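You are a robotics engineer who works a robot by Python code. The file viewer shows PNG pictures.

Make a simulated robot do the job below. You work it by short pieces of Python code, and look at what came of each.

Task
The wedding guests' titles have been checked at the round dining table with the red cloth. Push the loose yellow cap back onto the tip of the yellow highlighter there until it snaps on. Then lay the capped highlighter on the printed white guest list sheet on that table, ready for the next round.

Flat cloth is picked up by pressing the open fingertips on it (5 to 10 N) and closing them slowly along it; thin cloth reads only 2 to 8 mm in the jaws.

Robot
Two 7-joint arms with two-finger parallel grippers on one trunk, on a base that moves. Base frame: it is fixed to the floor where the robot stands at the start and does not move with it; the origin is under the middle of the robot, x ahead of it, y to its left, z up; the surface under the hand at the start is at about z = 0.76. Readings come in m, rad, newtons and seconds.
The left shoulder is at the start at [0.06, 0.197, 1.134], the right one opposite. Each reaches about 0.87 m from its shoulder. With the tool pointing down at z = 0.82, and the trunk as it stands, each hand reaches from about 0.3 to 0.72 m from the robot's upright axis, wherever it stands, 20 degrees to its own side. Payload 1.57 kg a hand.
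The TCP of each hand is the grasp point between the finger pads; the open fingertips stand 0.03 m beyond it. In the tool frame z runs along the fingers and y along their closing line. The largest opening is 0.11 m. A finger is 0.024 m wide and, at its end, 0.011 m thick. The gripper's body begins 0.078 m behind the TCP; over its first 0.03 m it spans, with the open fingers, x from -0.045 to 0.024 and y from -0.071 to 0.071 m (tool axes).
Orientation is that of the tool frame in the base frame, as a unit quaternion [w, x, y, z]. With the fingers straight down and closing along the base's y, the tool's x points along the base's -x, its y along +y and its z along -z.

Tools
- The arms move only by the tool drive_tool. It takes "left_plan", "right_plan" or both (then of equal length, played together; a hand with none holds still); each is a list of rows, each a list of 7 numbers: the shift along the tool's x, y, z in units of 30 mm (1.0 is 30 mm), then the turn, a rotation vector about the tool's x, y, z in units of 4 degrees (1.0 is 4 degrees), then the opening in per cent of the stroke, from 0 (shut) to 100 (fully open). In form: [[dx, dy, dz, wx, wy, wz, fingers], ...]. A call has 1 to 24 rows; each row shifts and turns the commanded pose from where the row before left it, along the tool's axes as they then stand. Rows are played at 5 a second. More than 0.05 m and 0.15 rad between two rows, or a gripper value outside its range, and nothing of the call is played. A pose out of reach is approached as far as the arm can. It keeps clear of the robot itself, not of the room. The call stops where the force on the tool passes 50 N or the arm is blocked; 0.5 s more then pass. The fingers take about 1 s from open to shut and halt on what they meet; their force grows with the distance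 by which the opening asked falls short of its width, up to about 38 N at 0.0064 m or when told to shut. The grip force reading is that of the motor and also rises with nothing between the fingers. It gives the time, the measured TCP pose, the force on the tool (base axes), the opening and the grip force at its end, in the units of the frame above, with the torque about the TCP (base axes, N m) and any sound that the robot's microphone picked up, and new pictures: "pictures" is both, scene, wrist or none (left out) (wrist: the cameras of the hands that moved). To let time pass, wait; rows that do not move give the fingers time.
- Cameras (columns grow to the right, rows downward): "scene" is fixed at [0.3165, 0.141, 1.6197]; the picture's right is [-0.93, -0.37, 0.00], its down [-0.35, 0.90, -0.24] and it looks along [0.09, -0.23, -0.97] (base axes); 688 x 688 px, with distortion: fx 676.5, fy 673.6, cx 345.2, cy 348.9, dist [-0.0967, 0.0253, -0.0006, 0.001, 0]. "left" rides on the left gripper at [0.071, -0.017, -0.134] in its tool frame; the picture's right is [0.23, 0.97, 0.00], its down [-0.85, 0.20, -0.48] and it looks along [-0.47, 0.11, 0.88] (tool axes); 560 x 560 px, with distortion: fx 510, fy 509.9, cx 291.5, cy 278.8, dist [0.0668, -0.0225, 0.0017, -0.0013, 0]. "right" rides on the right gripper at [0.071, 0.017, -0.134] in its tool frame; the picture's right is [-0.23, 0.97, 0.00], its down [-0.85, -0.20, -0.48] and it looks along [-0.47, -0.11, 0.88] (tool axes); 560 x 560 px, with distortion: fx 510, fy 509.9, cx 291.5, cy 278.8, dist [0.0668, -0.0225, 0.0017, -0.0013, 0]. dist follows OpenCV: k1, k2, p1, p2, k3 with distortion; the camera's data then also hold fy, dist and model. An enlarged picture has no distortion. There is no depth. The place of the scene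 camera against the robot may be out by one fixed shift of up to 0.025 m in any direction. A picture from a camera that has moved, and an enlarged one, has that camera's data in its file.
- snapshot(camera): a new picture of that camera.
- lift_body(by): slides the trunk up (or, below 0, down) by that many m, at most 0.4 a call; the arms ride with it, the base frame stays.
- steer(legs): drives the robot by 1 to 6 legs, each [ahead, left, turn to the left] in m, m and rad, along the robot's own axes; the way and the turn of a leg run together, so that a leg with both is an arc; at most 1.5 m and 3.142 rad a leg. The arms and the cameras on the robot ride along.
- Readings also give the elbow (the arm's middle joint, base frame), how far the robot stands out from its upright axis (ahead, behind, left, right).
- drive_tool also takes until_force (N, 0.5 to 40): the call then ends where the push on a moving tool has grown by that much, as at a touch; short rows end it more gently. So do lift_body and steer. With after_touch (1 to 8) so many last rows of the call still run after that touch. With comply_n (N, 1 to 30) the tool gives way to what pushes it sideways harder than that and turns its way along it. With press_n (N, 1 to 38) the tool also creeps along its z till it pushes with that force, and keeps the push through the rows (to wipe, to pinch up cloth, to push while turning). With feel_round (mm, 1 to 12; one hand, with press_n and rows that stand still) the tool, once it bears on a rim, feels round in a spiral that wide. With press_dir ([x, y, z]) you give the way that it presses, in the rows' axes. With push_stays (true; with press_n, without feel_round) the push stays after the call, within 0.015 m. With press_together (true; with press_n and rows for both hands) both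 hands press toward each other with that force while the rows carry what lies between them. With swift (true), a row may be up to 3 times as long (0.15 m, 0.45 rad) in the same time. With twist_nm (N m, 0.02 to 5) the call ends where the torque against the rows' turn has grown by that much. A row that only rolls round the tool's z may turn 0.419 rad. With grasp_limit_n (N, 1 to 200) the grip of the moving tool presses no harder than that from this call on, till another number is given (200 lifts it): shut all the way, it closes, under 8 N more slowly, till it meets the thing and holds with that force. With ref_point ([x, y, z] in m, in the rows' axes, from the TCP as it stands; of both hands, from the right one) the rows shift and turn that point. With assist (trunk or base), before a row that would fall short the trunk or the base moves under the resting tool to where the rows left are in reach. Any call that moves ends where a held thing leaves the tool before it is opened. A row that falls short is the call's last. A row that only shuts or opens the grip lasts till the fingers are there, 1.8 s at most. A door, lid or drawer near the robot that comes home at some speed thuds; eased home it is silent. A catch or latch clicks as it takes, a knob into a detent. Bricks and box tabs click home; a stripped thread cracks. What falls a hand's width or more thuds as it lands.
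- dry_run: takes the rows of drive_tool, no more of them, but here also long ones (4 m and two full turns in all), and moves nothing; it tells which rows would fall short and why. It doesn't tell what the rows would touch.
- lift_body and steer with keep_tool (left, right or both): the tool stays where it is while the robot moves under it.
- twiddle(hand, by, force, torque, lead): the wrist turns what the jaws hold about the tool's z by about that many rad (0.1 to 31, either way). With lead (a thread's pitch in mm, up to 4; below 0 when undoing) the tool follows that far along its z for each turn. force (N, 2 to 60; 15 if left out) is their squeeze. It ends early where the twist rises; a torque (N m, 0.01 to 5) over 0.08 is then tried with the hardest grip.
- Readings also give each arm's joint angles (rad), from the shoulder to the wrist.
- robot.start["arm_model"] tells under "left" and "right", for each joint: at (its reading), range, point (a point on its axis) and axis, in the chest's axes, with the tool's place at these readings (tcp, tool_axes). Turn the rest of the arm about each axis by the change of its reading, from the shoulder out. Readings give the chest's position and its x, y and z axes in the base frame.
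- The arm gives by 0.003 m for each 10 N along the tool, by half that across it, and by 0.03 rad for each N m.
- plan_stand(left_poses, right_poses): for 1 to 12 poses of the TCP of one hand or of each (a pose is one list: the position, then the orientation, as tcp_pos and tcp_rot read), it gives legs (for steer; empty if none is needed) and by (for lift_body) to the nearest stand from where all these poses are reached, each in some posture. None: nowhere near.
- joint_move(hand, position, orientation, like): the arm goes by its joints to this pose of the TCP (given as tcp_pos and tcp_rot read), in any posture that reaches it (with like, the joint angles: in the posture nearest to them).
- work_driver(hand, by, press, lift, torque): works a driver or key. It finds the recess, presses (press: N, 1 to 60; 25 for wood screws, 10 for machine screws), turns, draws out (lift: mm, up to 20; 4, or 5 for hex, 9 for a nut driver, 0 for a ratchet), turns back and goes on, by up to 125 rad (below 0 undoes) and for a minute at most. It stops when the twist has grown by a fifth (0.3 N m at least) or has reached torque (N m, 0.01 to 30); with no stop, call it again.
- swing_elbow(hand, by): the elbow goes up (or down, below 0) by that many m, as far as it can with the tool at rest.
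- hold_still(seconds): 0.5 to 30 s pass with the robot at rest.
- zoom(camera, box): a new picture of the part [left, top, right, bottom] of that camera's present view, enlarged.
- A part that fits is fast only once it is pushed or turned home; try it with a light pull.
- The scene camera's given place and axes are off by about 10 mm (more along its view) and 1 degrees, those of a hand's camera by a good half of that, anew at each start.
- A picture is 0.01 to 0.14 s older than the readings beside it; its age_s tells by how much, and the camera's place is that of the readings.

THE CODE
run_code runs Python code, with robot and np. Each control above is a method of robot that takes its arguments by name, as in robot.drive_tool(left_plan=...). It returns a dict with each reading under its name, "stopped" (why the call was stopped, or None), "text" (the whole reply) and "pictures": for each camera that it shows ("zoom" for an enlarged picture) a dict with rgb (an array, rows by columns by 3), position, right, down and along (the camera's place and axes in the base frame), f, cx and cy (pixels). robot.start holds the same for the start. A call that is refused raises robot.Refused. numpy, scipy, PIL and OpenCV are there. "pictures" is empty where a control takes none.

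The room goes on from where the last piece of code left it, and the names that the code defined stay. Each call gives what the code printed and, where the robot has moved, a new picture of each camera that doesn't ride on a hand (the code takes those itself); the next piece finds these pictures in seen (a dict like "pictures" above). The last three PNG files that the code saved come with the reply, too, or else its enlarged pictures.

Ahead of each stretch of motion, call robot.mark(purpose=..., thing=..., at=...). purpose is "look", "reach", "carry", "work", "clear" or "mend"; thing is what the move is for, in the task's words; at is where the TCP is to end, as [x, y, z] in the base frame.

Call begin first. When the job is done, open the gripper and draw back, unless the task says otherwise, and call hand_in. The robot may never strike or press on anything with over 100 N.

Request:
begin()

```text
The code runs in /workdir/runs/start0.
time_s: 0.0
left_tcp_pos: [0.3456, 0.1595, 0.9834]
left_tcp_rot: [-0.001, 0.0, 1.0, 0.0]
left_wrist_force: [-0.3, 0.4, 0.2]
left_moment: [0.0, 0.0, 0.01]
left_opening: 0.11
left_grasp_force: 0.1
left_joint angles: [-0.141, 0.079, -0.01, 2.36, 0.002, 0.703, 0.129]
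left_elbow: [0.1203, 0.1885, 1.4388]
right_tcp_pos: [0.3618, -0.1201, 0.9847]
right_tcp_rot: [-0.001, -0.001, 1.0, 0.0]
right_wrist_force: [0.2, 0.4, -0.7]
right_moment: [0.03, -0.02, 0.06]
right_opening: 0.1098
right_grasp_force: 0.1
right_joint angles: [-0.194, 0.14, 0.063, 2.276, -0.014, 0.726, 0.267]
right_elbow: [0.1374, -0.1799, 1.4322]
trunk travel left (down, up): [-0.629, 0.361]
robot x, y, heading: [0.0022, -0.0018, 0.004]
stands out: [0.413, 0.29, 0.273, 0.276]
chest position: [0.0023, 0.0002, 1.133]
chest axes: [[1.0, 0.0, -0.0014], [0.0, 1.0, -0.0001], [0.0014, 0.0001, 1.0]]
at 0 s; pictures: scene
```

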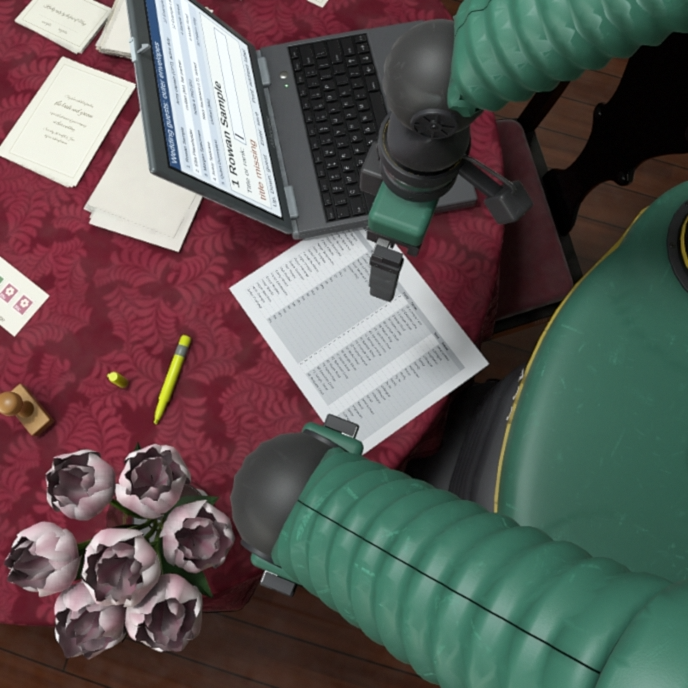

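```python
print(robot.start.keys())
print(robot.start['arm_model'])
from PIL import Image
def save(p,name): Image.fromarray(p['rgb']).save(name)
z=robot.zoom(camera='scene',box=[90,320,210,440])
print(z['text'])
Z0=z['pictures']['zoom']
print({k:v for k,v in Z0.items() if k!='rgb'}, Z0['rgb'].shape)
save(Z0,'z0.png')
L0=robot.snapshot(camera='left')['pictures']['left']; R0=robot.snapshot(camera='right')['pictures']['right']
save(L0,'l0.png'); save(R0,'r0.png')
print({k:v for k,v in L0.items() if k!='rgb'})
print({k:v for k,v in R0.items() if k!='rgb'})
S0=robot.start['pictures']['scene']
print({k:v for k,v in S0.items() if k!='rgb'})
```

```text
dict_keys(['stopped', 'text', 'time_s', 'left_tcp_pos', 'left_tcp_rot', 'left_wrist_force', 'left_moment', 'left_opening', 'left_grasp_force', 'left_joint angles', 'left_elbow', 'right_tcp_pos', 'right_tcp_rot', 'right_wrist_force', 'right_moment', 'right_opening', 'right_grasp_force', 'right_joint angles', 'right_elbow', 'trunk travel left (down, up)', 'robot x, y, heading', 'stands out', 'chest position', 'chest axes', 'pictures', 'arm_model'])
{'left': {'at': [-0.1405, 0.07854, -0.01012, 2.35986, 0.00105, 0.70284, 0.12968], 'range': [[-2.25147, 2.25147], [-0.31416, 2.70526], [-2.56563, 2.56563], [0.03491, 2.56563], [-2.86234, 2.86234], [-2.00713, 2.00713], [-3.00197, 3.00197]], 'point': [[0.0585, 0.1971, -0.0989], [0.0584, 0.1971, 0.0011], [0.0655, 0.196, 0.094], [0.1171, 0.189, 0.308], [0.2075, 0.1772, 0.2556], [0.3427, 0.1597, 0.0953], [0.3428, 0.1597, 0.0253]], 'axis': [[-0.0014, -0.0001, 1.0], [0.1401, 0.9901, 0.0003], [-0.0762, 0.0111, -0.997], [0.1301, 0.9915, 0.0011], [-0.6424, 0.0835, 0.7618], [0.1293, 0.9916, 0.0004], [-0.0019, -0.0001, 1.0]], 'slides': [False, False, False, False, False, False, False], 'tcp': [0.3431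, 0.1597, -0.1477], 'tool_axes': [[-1.0, 0.0, -0.0019], [0.0, 1.0, 0.0001], [0.0019, 0.0001, -1.0]]}, 'right': {'at': [-0.19391, 0.13928, 0.06318, 2.27608, -0.01361, 0.72623, 0.26651], 'range': [[-2.25147, 2.25147], [-0.31416, 2.70526], [-2.56563, 2.56563], [0.03491, 2.56563], [-2.86234, 2.86234], [-2.00713, 2.00713], [-3.00197, 3.00197]], 'point': [[0.0585, -0.1973, -0.099], [0.0584, -0.1973, 0.001], [0.0709, -0.1948, 0.0933], [0.1342, -0.1801, 0.3038], [0.2234, -0.1563, 0.2535], [0.3585, -0.1195, 0.0965], [0.3586, -0.1195, 0.0265]], 'axis': [[0.0014, 0.0001, -1.0], [-0.1926, 0.9813, -0.0002], [0.1347, 0.0266, 0.9905], [-0.2536, 0.9673, 0.0085], [0.642, 0.1748, -0.7465], [-0.2633, 0.9647, -0.0005], [0.0019, 0.0, -1.0]], 'slides': [False, False, False, False, False, False, False], 'tcp': [0.359, -0.1195, -0.1465], 'tool_axes': [[-1.0, -0.0001, -0.0019], [-0.0001, 1.0, 0.0], [0.0019, 0.0, -1.0]]}}
5.56 times; it has an f, cx and cy of its own
{'position': array([0.3165, 0.141 , 1.6197]), 'right': array([-0.9306, -0.366 ,  0.    ]), 'down': array([-0.3549,  0.9025, -0.2439]), 'along': array([ 0.0893, -0.227 , -0.9698]), 'f': 3764.6, 'cx': 1443.9, 'cy': 166.6, 'age_s': 0.038} (688, 688, 3)
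{'position': array([0.2752, 0.1437, 1.1169]), 'right': array([-2.266e-01,  9.739e-01,  9.000e-04]), 'down': array([0.8552, 0.1986, 0.4787]), 'along': array([ 0.4661,  0.1093, -0.878 ]), 'f': 510.0, 'cx': 291.5, 'cy': 278.8, 'fy': 509.9, 'dist': array([ 0.0668, -0.0225,  0.0017, -0.0013,  0.    ]), 'model': 'radial', 'age_s': 0.023}
{'position': array([ 0.2905, -0.1023,  1.1165]), 'right': array([ 0.2269,  0.974 , -0.    ]), 'down': array([ 0.8558, -0.1993,  0.4774]), 'along': array([ 0.4649, -0.1083, -0.8787]), 'f': 510.0, 'cx': 291.5, 'cy': 278.8, 'fy': 509.9, 'dist': array([ 0.0668, -0.0225,  0.0017, -0.0013,  0.    ]), 'model': 'radial', 'age_s': 0.023}
{'position': array([0.3165, 0.141 , 1.6197]), 'right': array([-0.9306, -0.366 ,  0.    ]), 'down': array([-0.3549,  0.9025, -0.2439]), 'along': array([ 0.0893, -0.227 , -0.9698]), 'f': 676.5, 'cx': 345.2, 'cy': 348.9, 'fy': 673.6, 'dist': array([-0.0967,  0.0253, -0.0006,  0.001 ,  0.    ]), 'model': 'radial', 'age_s': 0.038}
at 0 s; pictures: z0.png, l0.png, r0.png
```

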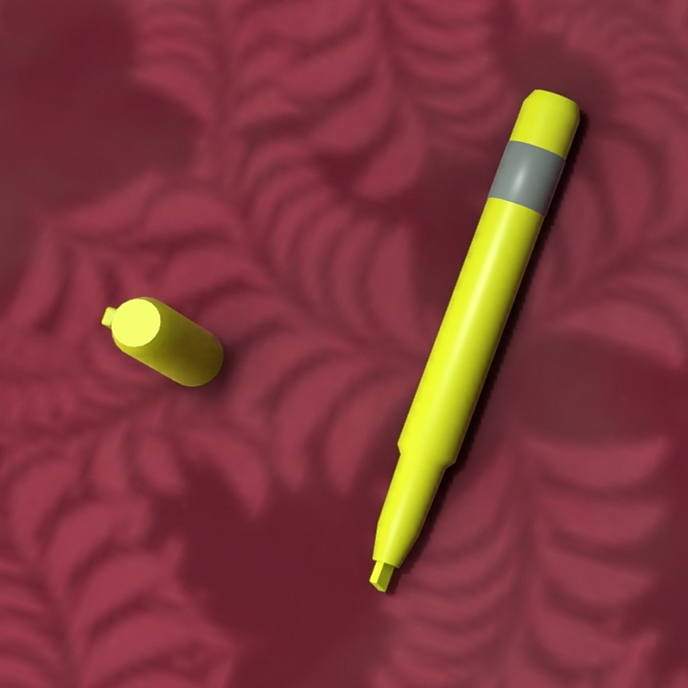

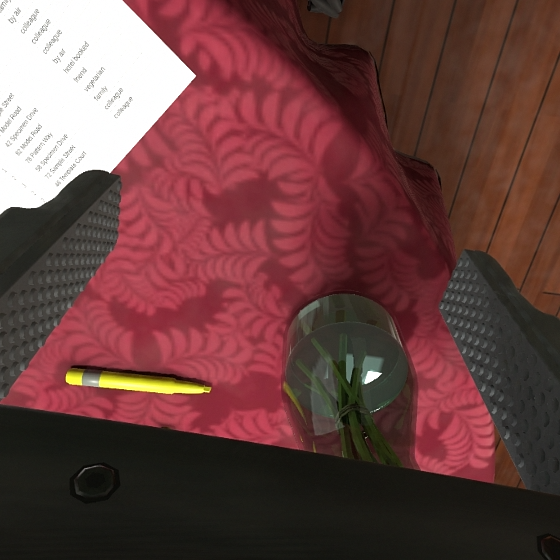

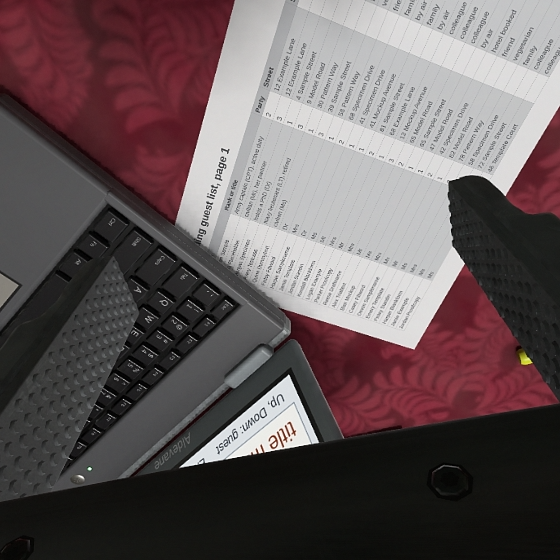

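```python
import cv2
from scipy.spatial.transform import Rotation as Rot
np.set_printoptions(precision=4,suppress=True)
def ray(p,u,v):
    fx=p['f'];fy=p.get('fy',fx)
    if 'dist' in p and p['dist'] is not None:
        K=np.array([[fx,0,p['cx']],[0,fy,p['cy']],[0,0,1.]])
        x,y=cv2.undistortPoints(np.array([[[u,v]]],float),K,np.array(p['dist'],float))[0,0]
    else: x=(u-p['cx'])/fx;y=(v-p['cy'])/fy
    d=np.array(p['along'])+x*np.array(p['right'])+y*np.array(p['down'])
    return np.array(p['position']),d/np.linalg.norm(d)
def onz(p,u,v,z):
    o,d=ray(p,u,v); return o+d*(z-o[2])/d[2]
def proj(p,X):
    d=np.array(X)-p['position']; c=np.array([d@p['right'],d@p['down'],d@p['along']])
    fx=p['f'];fy=p.get('fy',fx)
    K=np.array([[fx,0,p['cx']],[0,fy,p['cy']],[0,0,1.]])
    dist=np.array(p['dist'],float) if 'dist' in p else np.zeros(5)
    return cv2.projectPoints(c[None],np.zeros(3),np.zeros(3),K,dist)[0][0,0]
def tri(*rs):
    A=np.zeros((3,3));b=np.zeros(3)
    for o,d in rs:
        M=np.eye(3)-np.outer(d,d);A+=M;b+=M@o
    X=np.linalg.solve(A,b)
    return X,[np.linalg.norm(np.cross(X-o,d)) for o,d in rs]
for z in (0.76,0.768):
    print('tail',onz(Z0,555,95,z),'shoulder',onz(Z0,427,457,z),'neck end',onz(Z0,386,563,z),'tip',onz(Z0,378,589,z))
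    print('L tail',onz(L0,66,376,z),'tip',onz(L0,212,390,z))
print('cap base',onz(Z0,194,357,0.76),'cap top',[onz(Z0,136,322,z) for z in (0.80,0.81,0.82)])
print('tri tail',tri(ray(Z0,555,95),ray(L0,66,376)))
print('tri tip',tri(ray(Z0,378,589),ray(L0,212,390)))
print('paper corner',tri(ray(S0,230,288),ray(R0,415,349)))
print('paper', [onz(S0,*uv,0.76) for uv in [(230,288),(488,364),(362,455),(362,205)]])
for c,b in (('left',[50,300,230,480]),('left',[260,270,460,470]),('scene',[0,420,260,680])):
    z=robot.zoom(camera=c,box=b)['pictures']['zoom']; save(z,f'z_{c}_{b[0]}.png')
    if b[0]==50: ZL0=z
```

```text
tail [0.5978 0.0005 0.76  ] shoulder [0.5889 0.0901 0.76  ] neck end [0.5872 0.1159 0.76  ] tip [0.5863 0.1219 0.76  ]
L tail [0.6032 0.0183 0.76  ] tip [0.5916 0.1444 0.76  ]
tail [0.5952 0.0018 0.768 ] shoulder [0.5864 0.0906 0.768 ] neck end [0.5847 0.1161 0.768 ] tip [0.5838 0.1221 0.768 ]
L tail [0.5959 0.0211 0.768 ] tip [0.5845 0.1444 0.768 ]
cap base [0.6494 0.0886 0.76  ] cap top [array([0.6494, 0.0886, 0.8   ]), array([0.6453, 0.0893, 0.81  ]), array([0.6413, 0.0899, 0.82  ])]
tri tail (array([0.6001, 0.0095, 0.7608]), [np.float64(0.009275005814500902), np.float64(0.009275005814500885)])
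tri tip (array([0.5821, 0.1333, 0.7717]), [np.float64(0.01109457824885302), np.float64(0.011094578248853003)])
paper corner (array([ 0.5572, -0.0682,  0.7858]), [np.float64(0.0090970305582057), np.float64(0.00909703055820572)])
paper [array([ 0.5711, -0.0824,  0.76  ]), array([ 0.2144, -0.1095,  0.76  ]), array([0.3251, 0.0612, 0.76  ]), array([ 0.4498, -0.2616,  0.76  ])]
at 0 s; pictures: z_left_50.png, z_left_260.png, z_scene_0.png
```

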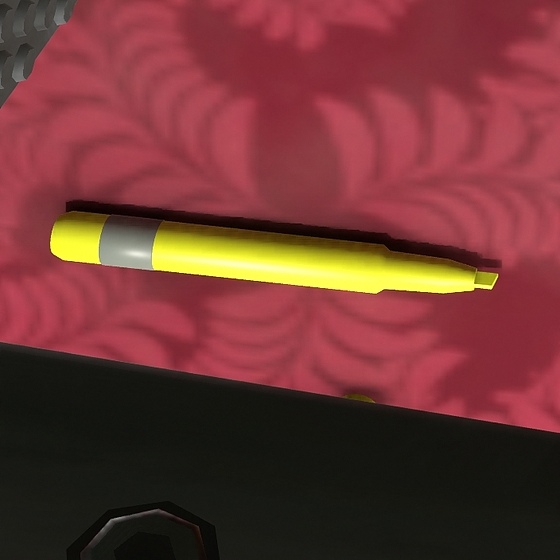

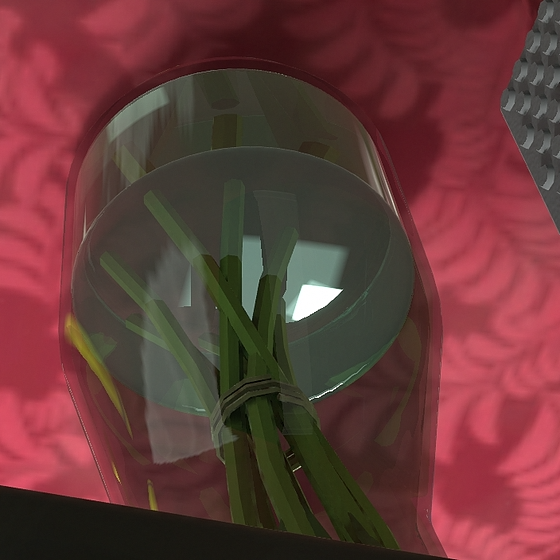

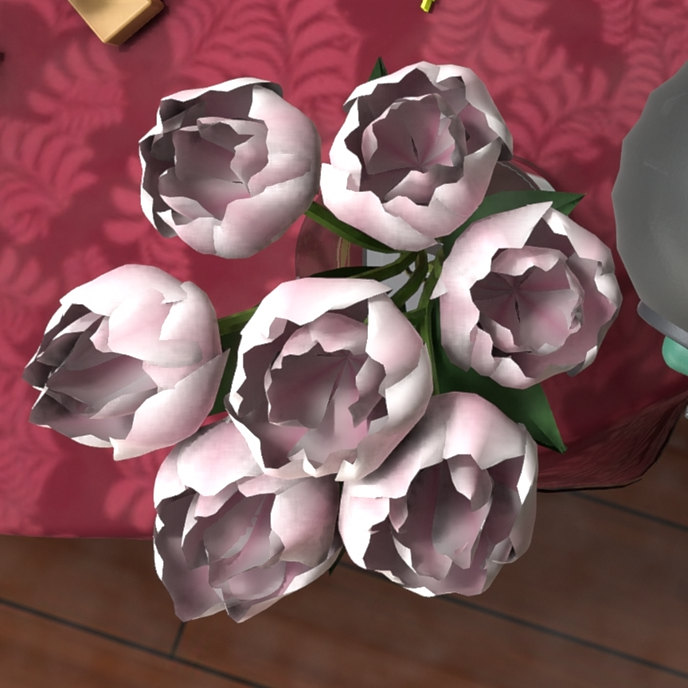

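```python
off=np.array([0.0,0.021,0.0])
print('vase base near edge',onz(L0,343,293,0.76),'left',onz(L0,287,340,0.76),'right',onz(L0,405,345,0.76))
for z in (0.95,1.0,1.05,1.1,1.15,1.2):
    print(z,'centre',onz(S0,120,555,z)+off,'near edge',onz(S0,155,444,z)+off,onz(S0,80,449,z)+off,onz(S0,232,525,z)+off,onz(S0,190,470,z)+off)
for z in (0.76,0.8,0.9,0.95,1.0):
    print(z,'stems',onz(S0,155,520,z)+off)
for z in (0.93,0.96,0.99):
    print(z,'laptop top',onz(S0,152,172,z)+off,onz(S0,127,0,z)+off)
print('hinge',onz(S0,298,238,0.775)+off, onz(R0,290,335,0.775))
print('stamp',onz(S0,30,410,0.77)+off)
print('paper R',onz(R0,415,349,0.76),'paper L',onz(L0,196,76,0.76))
z=robot.zoom(camera='scene',box=[100,362,136,398])['pictures']['zoom']; save(z,'cap.png');ZC=z
z=robot.zoom(camera='scene',box=[330,0,560,320])['pictures']['zoom']; save(z,'hand.png')
z=robot.zoom(camera='scene',box=[220,190,500,470])['pictures']['zoom']; save(z,'sheet.png')
```

```text
vase base near edge [0.468  0.2317 0.76  ] left [0.5233 0.1979 0.76  ] right [0.5054 0.2972 0.76  ]
0.95 centre [0.5053 0.2769 0.95  ] near edge [0.5186 0.1659 0.95  ] [0.5873 0.1991 0.95  ] [0.4155 0.2094 0.95  ] [0.4753 0.1762 0.95  ]
1.0 centre [0.4912 0.2684 1.    ] near edge [0.5035 0.1656 1.    ] [0.5671 0.1963 1.    ] [0.4081 0.2059 1.    ] [0.4634 0.1751 1.    ]
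1.05 centre [0.4771 0.2598 1.05  ] near edge [0.4884 0.1653 1.05  ] [0.5469 0.1936 1.05  ] [0.4007 0.2024 1.05  ] [0.4516 0.1741 1.05  ]
1.1 centre [0.463  0.2512 1.1   ] near edge [0.4733 0.165  1.1   ] [0.5267 0.1908 1.1   ] [0.3934 0.1988 1.1   ] [0.4397 0.173  1.1   ]
1.15 centre [0.4489 0.2426 1.15  ] near edge [0.4582 0.1647 1.15  ] [0.5065 0.188  1.15  ] [0.386  0.1953 1.15  ] [0.4278 0.172  1.15  ]
1.2 centre [0.4348 0.234  1.2   ] near edge [0.4431 0.1644 1.2   ] [0.4862 0.1853 1.2   ] [0.3786 0.1917 1.2   ] [0.416  0.1709 1.2   ]
0.76 stems [0.5358 0.2538 0.76  ]
0.8 stems [0.5256 0.2495 0.8   ]
0.9 stems [0.5001 0.2388 0.9   ]
0.95 stems [0.4873 0.2335 0.95  ]
1.0 stems [0.4746 0.2281 1.    ]
0.93 laptop top [ 0.6623 -0.1134  0.93  ] [ 0.8023 -0.3218  0.93  ]
0.96 laptop top [ 0.6473 -0.1014  0.96  ] [ 0.7812 -0.3008  0.96  ]
0.99 laptop top [ 0.6323 -0.0895  0.99  ] [ 0.76   -0.2797  0.99  ]
hinge [ 0.5101 -0.1564  0.775 ] [ 0.5213 -0.1573  0.775 ]
stamp [0.7447 0.1889 0.77  ]
paper R [ 0.5696 -0.0588  0.76  ] paper L [0.3325 0.0938 0.76  ]
at 0 s; pictures: cap.png, hand.png, sheet.png
```

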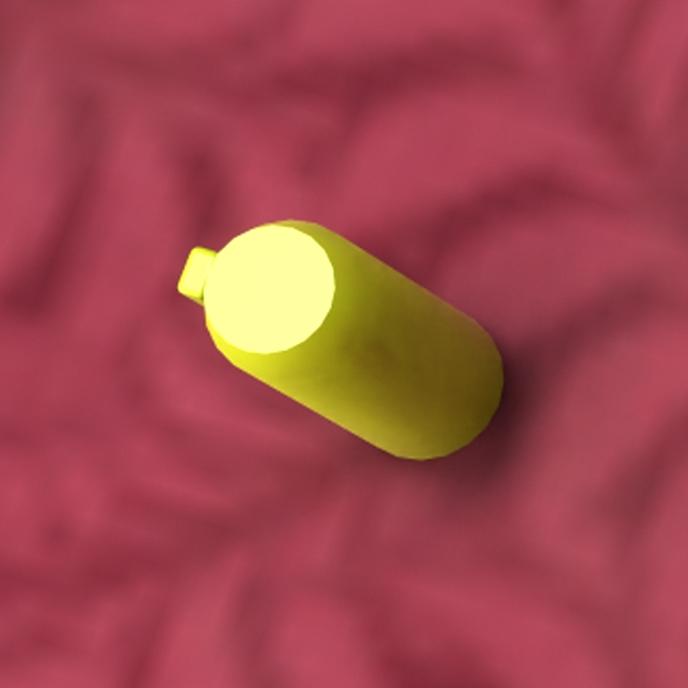

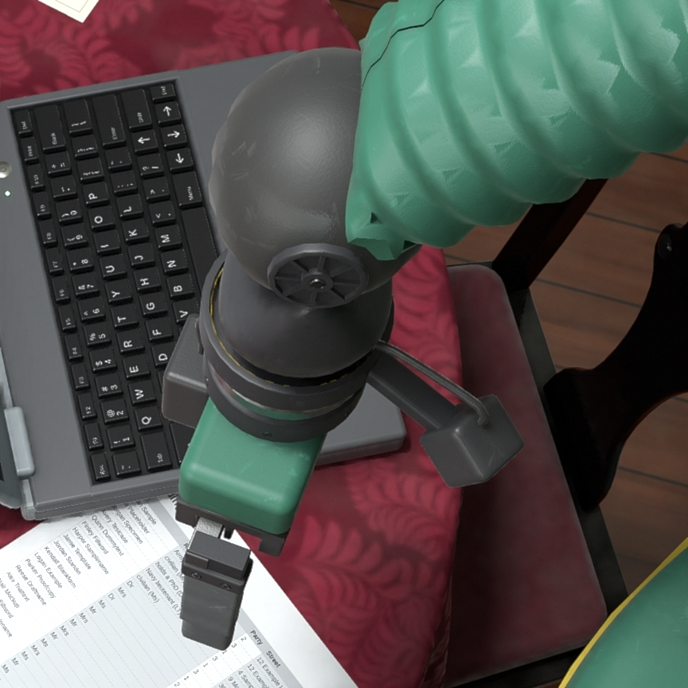

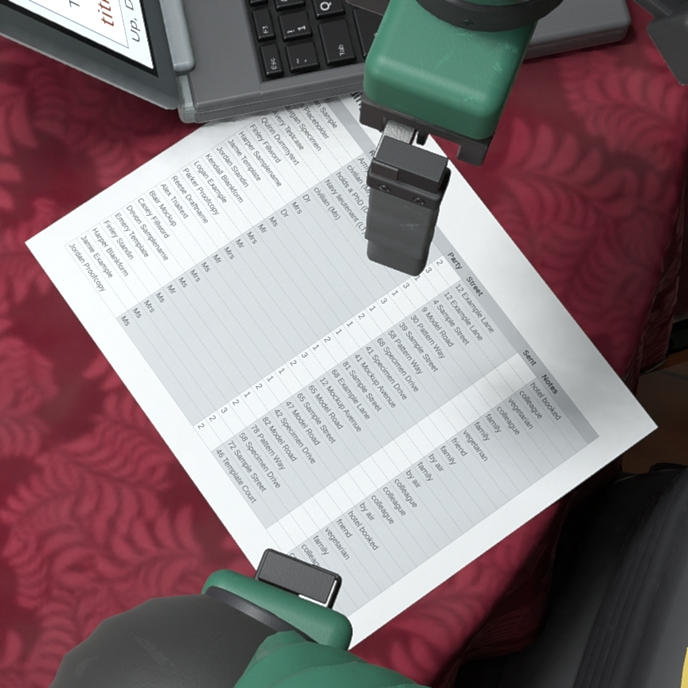

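```python
from scipy.spatial.transform import Slerp
from scipy.interpolate import CubicSpline, PchipInterpolator
last=robot.start
def pose(h,r=None):
    r=r or last
    q=r[h+'_tcp_rot']; return np.array(r[h+'_tcp_pos'],float),Rot.from_quat([q[1],q[2],q[3],q[0]])
def quat(R):
    q=R.as_quat(); return [q[3],q[0],q[1],q[2]]
DOWN=Rot.from_matrix(np.diag([-1.,1,-1]))
def Rz(d): return Rot.from_euler('z',d,degrees=True)
def Rx(d): return Rot.from_euler('x',d,degrees=True)
def Ry(d): return Rot.from_euler('y',d,degrees=True)
def torows(ps,Rs,gs):
    rows=[]
    for i in range(1,len(ps)):
        d=Rs[i-1].inv().apply(ps[i]-ps[i-1])/0.03
        w=np.degrees((Rs[i-1].inv()*Rs[i]).as_rotvec())/4
        rows.append([float(x) for x in (*d,*w,gs[i])])
    return rows
def ease(n,a=0.25):
    t=(np.arange(n)+0.5)/n; v=np.minimum(1,np.minimum(t,1-t)/a+0.1); s=np.r_[0,np.cumsum(v)]; return s/s[-1]
def path(start,wps,n,g0,g1,ts=None,lin=False,full=False):
    P=[start[0]]+[np.array(w[0],float) for w in wps]; R=[start[1]]+[w[1] for w in wps]
    if ts is None:
        L=[max(np.linalg.norm(P[i+1]-P[i]),(R[i].inv()*R[i+1]).magnitude()/3,1e-6) for i in range(len(P)-1)]
        ts=np.r_[0,np.cumsum(L)]/np.sum(L); ts[-1]=1
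    s=np.linspace(0,1,n+1) if lin else ease(n)
    s=np.clip(s,0,1)
    ps=PchipInterpolator(ts,np.array(P))(s); Rs=Slerp(ts,Rot.concatenate(R))(s)
    gs=g0+(g1-g0)*np.clip(s/0.7,0,1)
    rows=torows(ps,Rs,gs)
    a=np.array(rows); print('max step',np.linalg.norm(a[:,:3],axis=1).max()*0.03,np.radians(np.linalg.norm(a[:,3:6],axis=1).max()*4))
    return (rows,ps,Rs) if full else rows
def show(r):
    global last; last=r
    print('stopped:',r['stopped'],'t',r.get('time_s'))
    for h in ('left','right'):
        print(h,*[(k,r.get(h+'_'+k)) for k in ('tcp_pos','tcp_rot','wrist_force','moment','opening','grasp_force','elbow')])
    print([l for l in r['text'].split('\n') if not l.startswith(('left_','right_','chest axes','stands'))])
RP=Rz(95.3)*DOWN
rows=path(pose('right'),[((0.590,0.080,0.86),RP)],16,100,36)
print(robot.dry_run(right_plan=rows)['text'])
RA=Rx(45)*Rz(90)*DOWN; LA=Rx(-45)*DOWN
print(RA.as_matrix(),LA.as_matrix())
def one(h,ws,g=30):
    p,R=pose(h); return torows([p]+[np.array(w[0]) for w in ws],[R]+[w[1] for w in ws],[g]*(len(ws)+1))
print(robot.dry_run(right_plan=one('right',[((0.59,0.08,0.79),RP),((0.37,-0.13,0.93),RA)]))['text'])
print(robot.dry_run(left_plan=one('left',[((0.45,0.05,0.92),DOWN),((0.649,0.11,0.86),DOWN),((0.649,0.11,0.80),DOWN),((0.45,0.05,0.92),DOWN)]))['text'])
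print(robot.dry_run(right_plan=one('right',[((0.37,-0.13,0.93),RA)]*2),left_plan=one('left',[(pose('left')[0],DOWN),((0.37,-0.06,0.966),LA)]))['text'])
```

```text
max step 0.025634685193326224 0.12978903837300715
every row is in reach
[[-0.     -1.      0.    ]
 [-0.7071  0.      0.7071]
 [-0.7071  0.     -0.7071]] [[-1.      0.      0.    ]
 [ 0.      0.7071 -0.7071]
 [-0.     -0.7071 -0.7071]]
every row is in reach
every row is in reach
every row is in reach
at 0 s; pictures: scene
```

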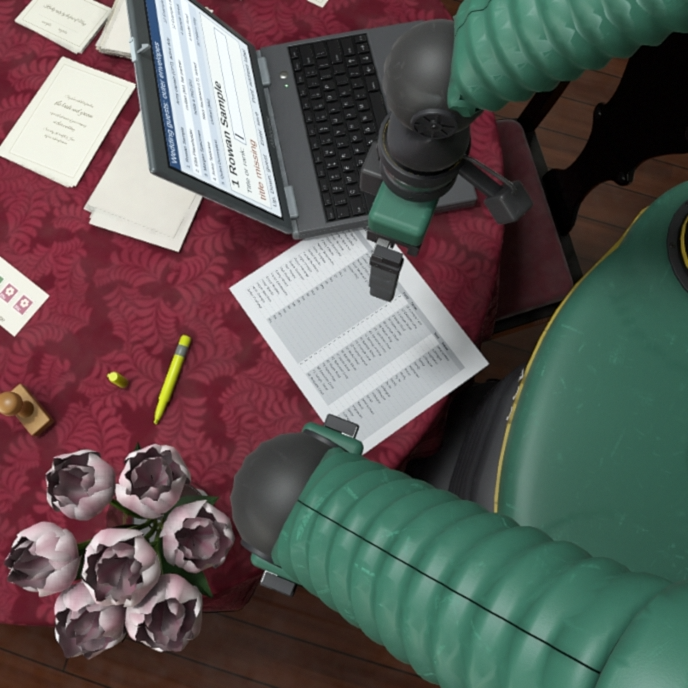

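```python
robot.mark(purpose='reach',thing='yellow highlighter',at=[0.590,0.080,0.792])
rows=path(pose('right'),[((0.590,0.076,0.85),RP)],15,100,36)
r=robot.drive_tool(right_plan=rows,pictures='both'); show(r)
R1=r['pictures']['right']; S1=r['pictures']['scene']; save(R1,'r1.png')
L1=robot.snapshot(camera='left')['pictures']['left']; save(L1,'l1.png')
```

```text
max step 0.027471518078831355 0.13844164093120753
stopped: None t 4.2
left ('tcp_pos', [0.3457, 0.1599, 0.9829]) ('tcp_rot', [-0.001, 0.0, 1.0, -0.001]) ('wrist_force', [-0.1, 0.3, -0.9]) ('moment', [-0.01, -0.03, 0.0]) ('opening', 0.11) ('grasp_force', 0.1) ('elbow', [0.1203, 0.1885, 1.4388])
right ('tcp_pos', [0.5912, 0.0756, 0.8516]) ('tcp_rot', [0.001, 0.737, -0.676, 0.0]) ('wrist_force', [-0.9, 0.2, -0.3]) ('moment', [0.0, -0.03, 0.03]) ('opening', 0.0394) ('grasp_force', 0.0) ('elbow', [0.3435, -0.0856, 1.1999])
['time_s: 4.2', "right joints allow a turn about the tool's z of: [2.094, -2.094]", 'trunk travel left (down, up): [-0.629, 0.361]', 'robot x, y, heading: [0.0022, -0.0018, 0.004]', 'chest position: [0.0016, 0.0013, 1.1329]']
at 4 s; pictures: scene, r1.png, l1.png
```

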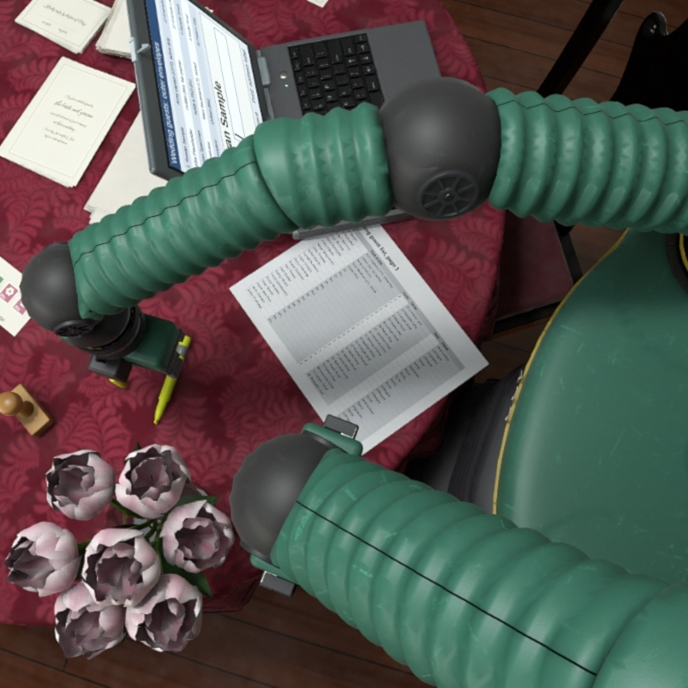

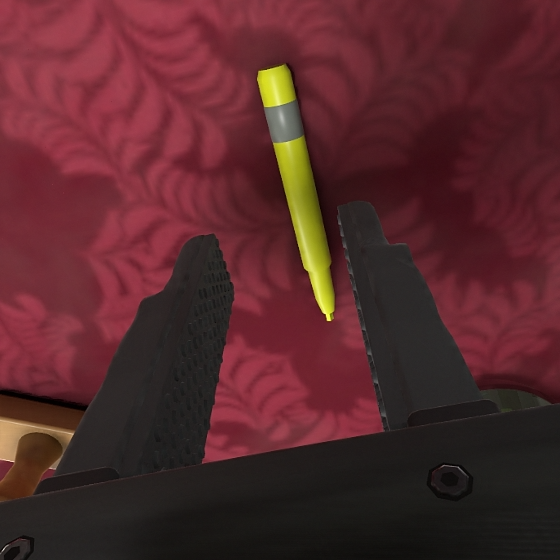

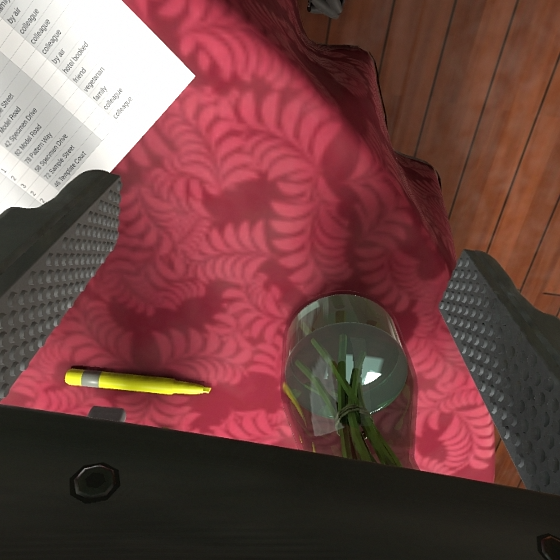

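```python
def zoom(c,b,name=None):
    z=robot.zoom(camera=c,box=b)['pictures']['zoom']
    if name: save(z,name)
    return z
ZR1=zoom('right',[160,50,440,330],'a.png')
ZR1b=zoom('right',[170,170,400,400],'b.png')
P1=pose('right')
for z in (0.762,0.767,0.772):
    print(z,'tail',onz(R1,273,70,z),'sh',onz(R1,317,266,z),'tip',onz(R1,330,320,z))
    print('   L', onz(L1,65,376,z),onz(L1,211,390,z))
print(tri(ray(R1,273,70),ray(L1,65,376)),tri(ray(R1,330,320),ray(L1,211,390)))
p,R=P1
for y in (-0.0197,0.0197):
    for x in (-0.012,0,0.012):
        print(x,y,proj(R1,p+R.apply([x,y,0.03])),proj(ZR1b,p+R.apply([x,y,0.03])))
```

```text
0.762 tail [0.5898 0.0267 0.762 ] sh [0.5828 0.1171 0.762 ] tip [0.5799 0.1492 0.762 ]
   L [0.6008 0.0186 0.762 ] [0.5893 0.1437 0.762 ]
0.767 tail [0.5896 0.0261 0.767 ] sh [0.5827 0.1145 0.767 ] tip [0.5798 0.1459 0.767 ]
   L [0.5962 0.0204 0.767 ] [0.5848 0.1437 0.767 ]
0.772 tail [0.5894 0.0256 0.772 ] sh [0.5826 0.112  0.772 ] tip [0.5798 0.1426 0.772 ]
   L [0.5917 0.0221 0.772 ] [0.5804 0.1437 0.772 ]
(array([0.5887, 0.0243, 0.7758]), [np.float64(0.0009807058804735989), np.float64(0.000980705880473548)]) (array([0.5801, 0.1434, 0.7718]), [np.float64(0.0005421672086876757), np.float64(0.0005421672086877247)])
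-0.012 -0.0197 [241.5974 282.3513] [173.5985 273.8503]
0 -0.0197 [232.2949 253.3576] [150.9399 203.0637]
0.012 -0.0197 [222.3494 222.4637] [126.8272 127.7339]
-0.012 0.0197 [348.4602 260.3039] [434.5252 219.9926]
0 0.0197 [342.3649 229.9128] [419.6259 145.7701]
0.012 0.0197 [335.8843 197.474 ] [403.7464  66.6643]
at 4 s; pictures: a.png, b.png
```

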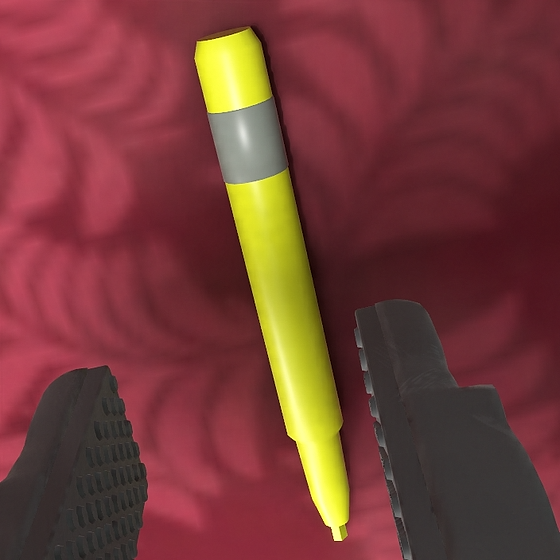

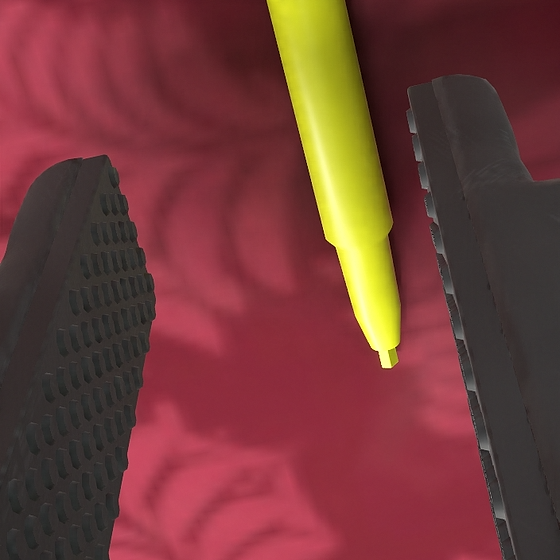

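```python
p,R=pose('right')
rows,ps,Rs=path((p,R),[((0.5842,0.0855,0.802),R)],4,36,36,full=True)
rows+=[[0,0,0.1,0,0,0,36]]*5+[[0,0,-0.045,0,0,0,36]]
r=robot.drive_tool(right_plan=rows,until_force=3,after_touch=1,pictures='wrist'); show(r)
R2=r['pictures']['right']; save(R2,'r2.png');P2=pose('right')
L2=robot.snapshot(camera='left')['pictures']['left']; ZL2=zoom('left',[50,290,230,470],'l2.png')
```

```text
max step 0.015956391989184218 0.0
stopped: stopped in row 10 (right hand): the force on the tool changed by as much as was asked; the commanded pose now lies on the row's line, as far along as the tool got t 7.9
left ('tcp_pos', [0.3457, 0.16, 0.9829]) ('tcp_rot', [-0.001, 0.0, 1.0, -0.001]) ('wrist_force', [-0.2, 0.2, -0.8]) ('moment', [-0.02, 0.02, 0.0]) ('opening', 0.11) ('grasp_force', 0.1) ('elbow', [0.1203, 0.1885, 1.4388])
right ('tcp_pos', [0.5821, 0.0869, 0.791]) ('tcp_rot', [0.001, 0.737, -0.676, 0.0]) ('wrist_force', [-0.7, -0.2, 0.1]) ('moment', [-0.03, 0.0, -0.03]) ('opening', 0.0394) ('grasp_force', 0.0) ('elbow', [0.3463, -0.0751, 1.1609])
['time_s: 7.9', "right joints allow a turn about the tool's z of: [1.571, -2.094]", 'trunk travel left (down, up): [-0.629, 0.361]', 'robot x, y, heading: [0.0022, -0.0018, 0.004]', 'chest position: [0.0015, 0.0014, 1.1329]', "stopped in row 10 (right hand): the force on the tool changed by as much as was asked; the commanded pose now lies on the row's line, as far along as the tool got"]
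at 8 s; pictures: scene, r2.png, l2.png
```

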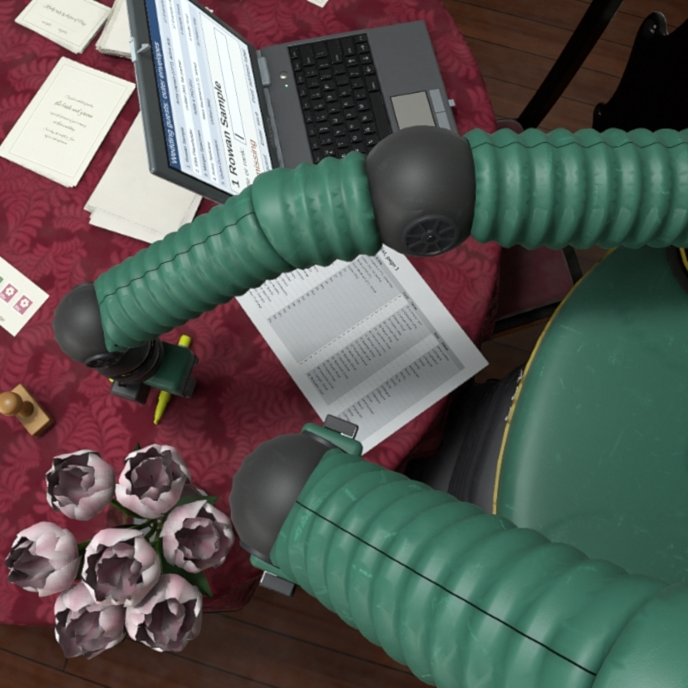

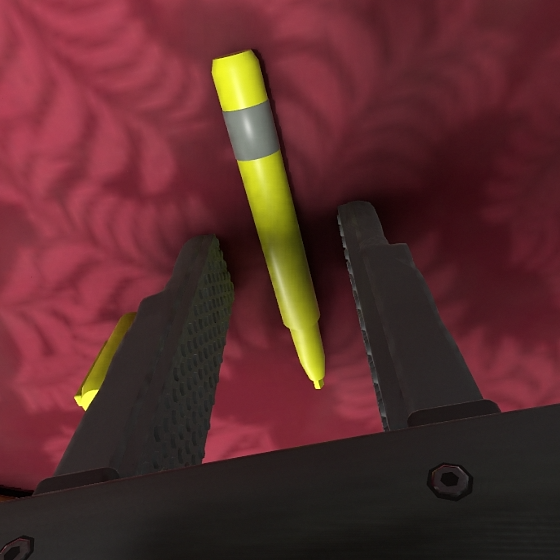

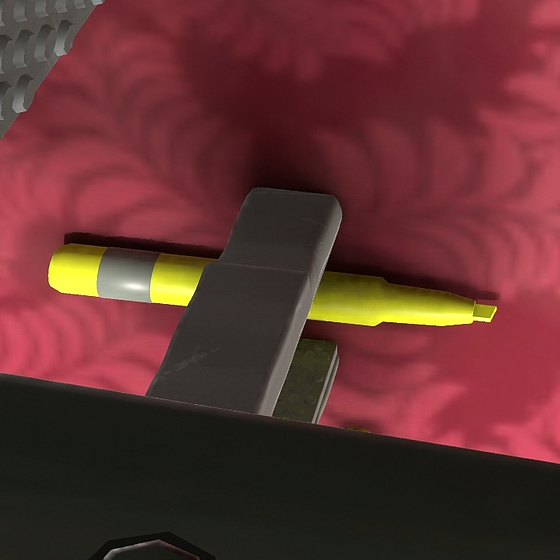

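```python
r=robot.drive_tool(right_plan=[[0,0,0,0,0,0,0]],pictures='wrist'); show(r)
R3=r['pictures']['right']; save(R3,'r3.png');P3=pose('right')
ZR3=zoom('right',[60,290,190,420],'a.png')
ZR3b=zoom('right',[210,200,410,400],'b.png')
```

```text
stopped: None t 8.7
left ('tcp_pos', [0.3466, 0.1612, 0.9817]) ('tcp_rot', [-0.001, 0.0, 1.0, -0.001]) ('wrist_force', [1.0, 0.4, -0.2]) ('moment', [-0.03, -0.01, 0.0]) ('opening', 0.11) ('grasp_force', 0.0) ('elbow', [0.1203, 0.1885, 1.4388])
right ('tcp_pos', [0.5816, 0.0869, 0.7909]) ('tcp_rot', [0.001, 0.737, -0.676, 0.0]) ('wrist_force', [-0.2, -0.7, -0.4]) ('moment', [0.01, 0.01, -0.01]) ('opening', 0.0109) ('grasp_force', 38.1) ('elbow', [0.3463, -0.0751, 1.1609])
['time_s: 8.7', "right joints allow a turn about the tool's z of: [1.571, -2.094]", 'trunk travel left (down, up): [-0.629, 0.361]', 'robot x, y, heading: [0.0022, -0.0018, 0.004]', 'chest position: [0.0016, 0.0015, 1.1329]']
at 9 s; pictures: scene, r3.png, a.png, b.png
```

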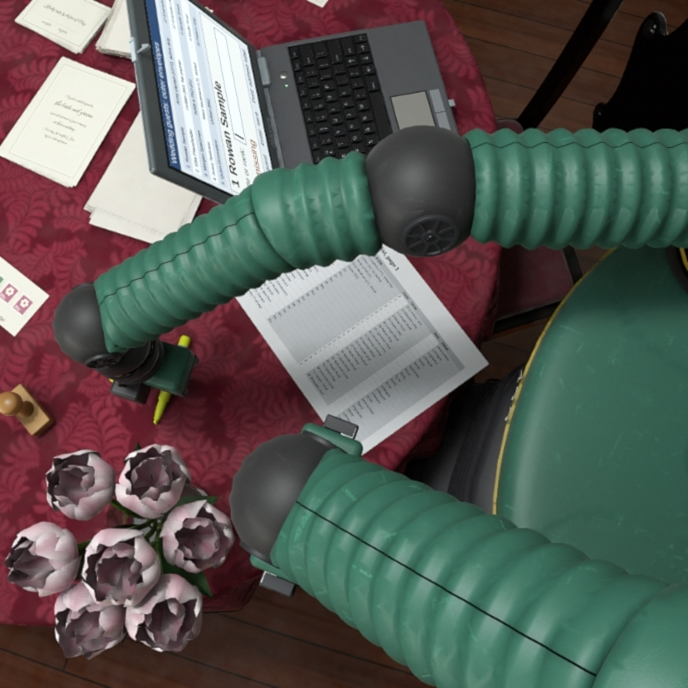

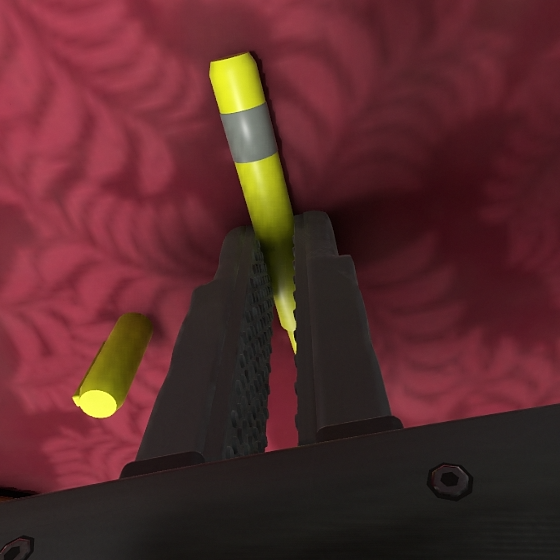

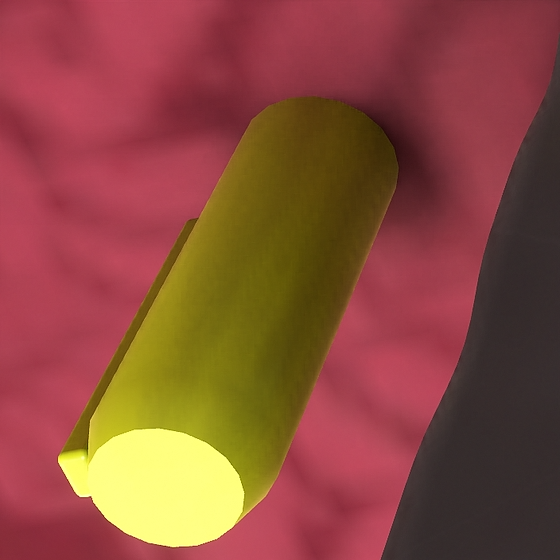

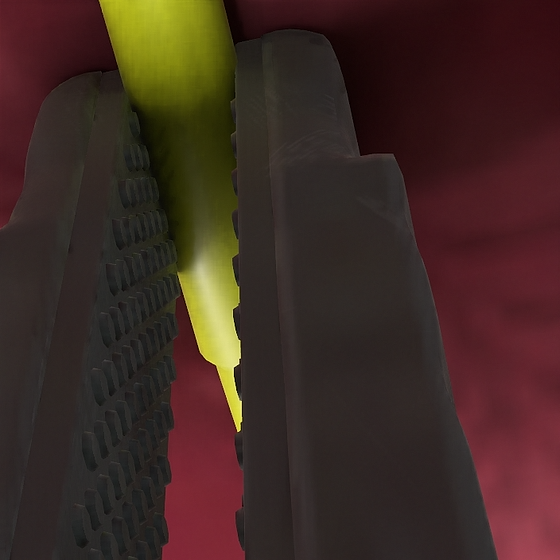

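```python
def corr(p,du,dv,f0=510.):
    # camera whose pictures show things shifted by (du,dv) px of the plain picture
    q=dict(p); M=np.array([p['right'],p['down'],p['along']]).T
    C=Rot.from_rotvec([dv/f0,-du/f0,0]).as_matrix(); M=M@C
    q['right'],q['down'],q['along']=M.T; return q
for cam in (ZR3,corr(ZR3,-4.7,3.9)):
    b=onz(cam,323,162,0.76); print('base',b,[onz(cam,166,487,z) for z in (0.798,0.80,0.802,0.804)])
    print('clip',onz(cam,73,472,0.798))
c=corr(R3,-4.7,3.9)
for nm,cam,uv in (('tail',c,(230,60)),('mid',c,(258,160)),('tipR2',corr(R2,-4.7,3.9),(320,388)),('shR2',corr(R2,-4.7,3.9),(302,321))):
    X=onz(cam,*uv,0.7668); print(nm,X,P3[1].inv().apply(X-P3[0]))
print(onz(ZC,269,288,0.80),onz(ZC,195,272,0.798))
print(last['right_joint angles'],last['left_joint angles'])
am=robot.start['arm_model']
def fk(h,q,chest=None):
    m=am[h]; pts=[np.array(x) for x in m['point']]+[np.array(m['tcp'])]; ax=[np.array(x) for x in m['axis']]
    T=np.array(m['tool_axes']).T
    for i in range(7):
        Ri=Rot.from_rotvec(ax[i]/np.linalg.norm(ax[i])*(q[i]-m['at'][i])).as_matrix()
        for j in range(i+1,8): pts[j]=pts[i]+Ri@(pts[j]-pts[i])
        for j in range(i+1,7): ax[j]=Ri@ax[j]
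        T=Ri@T
    c=np.array(last['chest position'] if chest is None else chest)
    return np.array(pts)+c,T
print(fk('right',last['right_joint angles']))
```

```text
base [0.6465 0.1134 0.76  ] [array([0.649 , 0.1164, 0.798 ]), array([0.6478, 0.1148, 0.8   ]), array([0.6465, 0.1132, 0.802 ]), array([0.6453, 0.1115, 0.804 ])]
clip [0.6553 0.114  0.798 ]
base [0.644  0.1119 0.76  ] [array([0.6466, 0.1149, 0.798 ]), array([0.6454, 0.1133, 0.8   ]), array([0.6442, 0.1117, 0.802 ]), array([0.643 , 0.1101, 0.804 ])]
clip [0.6528 0.1125 0.798 ]
tail [0.5897 0.025  0.7668] [ 0.0623 -0.0027  0.0242]
mid [0.5868 0.0538 0.7668] [ 0.0334 -0.0024  0.0241]
tipR2 [0.5786 0.1458 0.7668] [-0.059  -0.0022  0.024 ]
shR2 [0.5815 0.1141 0.7668] [-0.0271 -0.0023  0.0241]
[0.6494 0.0887 0.8   ] [0.6566 0.0896 0.798 ]
[-0.367, 1.372, 0.354, 0.773, -0.405, 1.047, -1.007] [-0.141, 0.077, -0.01, 2.361, 0.002, 0.702, 0.131]
(array([[ 0.0601, -0.1958,  1.0339],
       [ 0.06  , -0.1958,  1.1339],
       [ 0.1452, -0.163 ,  1.1525],
       [ 0.3459, -0.0727,  1.1631],
       [ 0.4355, -0.0221,  1.1419],
       [ 0.5807,  0.0882,  1.0368],
       [ 0.5807,  0.0881,  0.9668],
       [ 0.581 ,  0.0879,  0.7938]]), array([[ 0.0873, -0.9962,  0.0018],
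       [-0.9962, -0.0873, -0.0012],
       [ 0.0014, -0.0016, -1.    ]]))
at 9 s; pictures: none, as the robot has not moved
```

```python
GA=np.array([0.37,-0.135,0.93])
robot.mark(purpose='carry',thing='yellow highlighter',at=GA.tolist())
p,R=pose('right')
rows=path((p,R),[((0.572,0.078,0.835),R),((0.48,-0.015,0.905),Rx(18)*Rz(93)*DOWN),(GA,RA)],16,0,0)
d=robot.dry_run(right_plan=rows)['text']; print(d)
if d.startswith('every'):
    r=robot.drive_tool(right_plan=rows,pictures='both'); show(r)
    R4=r['pictures']['right'];S4=r['pictures']['scene']; save(R4,'r4.png');P4=pose('right')
    L4=robot.snapshot(camera='left')['pictures']['left']; save(L4,'l4.png')
```

```text
max step 0.03134480623157987 0.08074884487124899
every row is in reach
stopped: None t 12.9
left ('tcp_pos', [0.3455, 0.1579, 0.9831]) ('tcp_rot', [-0.001, 0.0, 1.0, 0.0]) ('wrist_force', [1.4, 1.0, 0.1]) ('moment', [0.01, -0.03, -0.02]) ('opening', 0.11) ('grasp_force', 0.1) ('elbow', [0.1189, 0.1862, 1.4399])
right ('tcp_pos', [0.3717, -0.1374, 0.9274]) ('tcp_rot', [-0.27, 0.655, -0.652, -0.272]) ('wrist_force', [-0.9, -0.1, -0.6]) ('moment', [0.04, 0.01, 0.0]) ('opening', 0.0109) ('grasp_force', 38.0) ('elbow', [0.172, -0.4317, 1.309])
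['time_s: 12.9', "right joints allow a turn about the tool's z of: [5.76, -2.094]", 'trunk travel left (down, up): [-0.629, 0.361]', 'robot x, y, heading: [0.0022, -0.0018, 0.004]', 'chest position: [0.0023, -0.0002, 1.1325]']
at 13 s; pictures: scene, r4.png, l4.png
```

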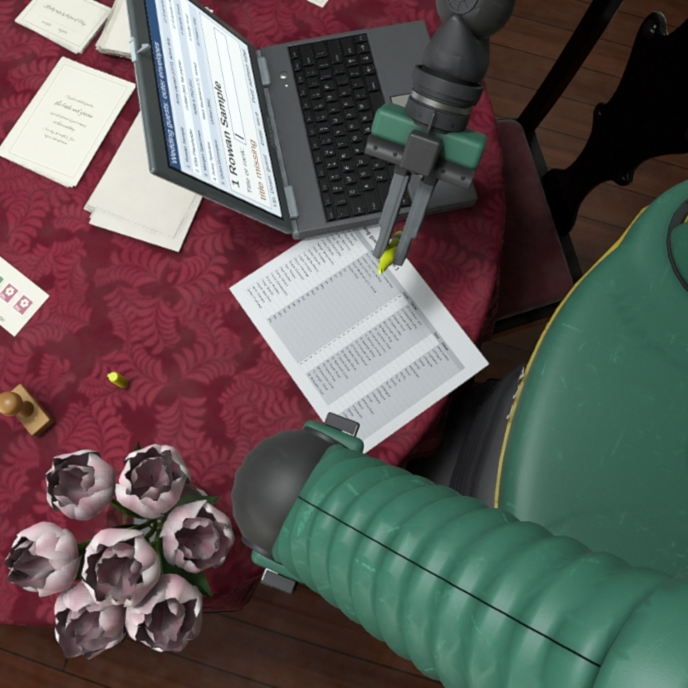

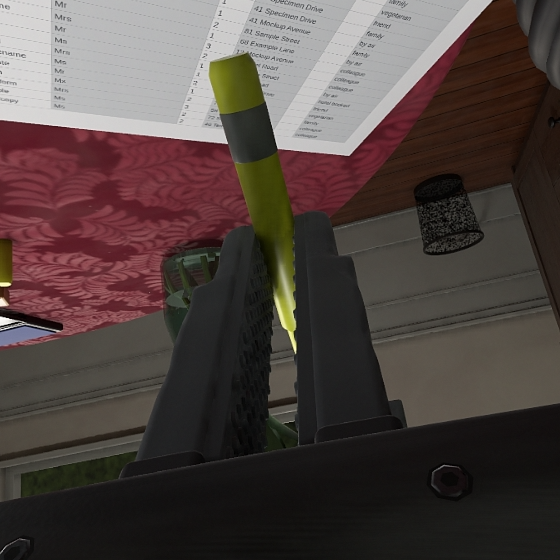

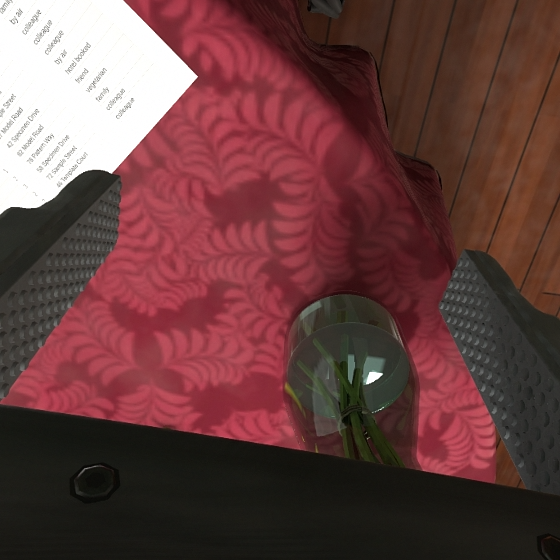

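```python
def ony(p,u,v,y):
    o,d=ray(p,u,v); return o+d*(y-o[1])/d[1]
for uv in ((280,420),(282,447),(120,478),(60,490)):
    print(uv,ony(R4,*uv,0.2),ony(R4,*uv,0.25))
print('paper corner',onz(R4,350,156,0.76))
ZR4=zoom('right',[235,380,325,470],'a.png')
ZS4=zoom('scene',[130,430,250,610],'b.png')
off=np.array([-0.005,0.023,0])
for z in (0.95,1.0,1.03,1.06): print(z,onz(S4,217,497,z)+off,onz(S4,209,596,z)+off)
ZL4=zoom('left',[250,330,480,560],'c.png')
```

```text
(280, 420) [0.4433 0.2    0.9556] [0.4523 0.25   0.954 ]
(282, 447) [0.4451 0.2    0.9789] [0.4543 0.25   0.9798]
(120, 478) [0.6002 0.2    0.9807] [0.6255 0.25   0.9817]
(60, 490) [0.6591 0.2    0.9814] [0.6905 0.25   0.9825]
paper corner [0.3342 0.1021 0.76  ]
0.95 [0.4348 0.1923 0.95  ] [0.4047 0.2809 0.95  ]
1.0 [0.4256 0.1902 1.    ] [0.3977 0.2722 1.    ]
1.03 [0.4201 0.1889 1.03  ] [0.3936 0.2669 1.03  ]
1.06 [0.4146 0.1876 1.06  ] [0.3894 0.2617 1.06  ]
at 13 s; pictures: a.png, b.png, c.png
```

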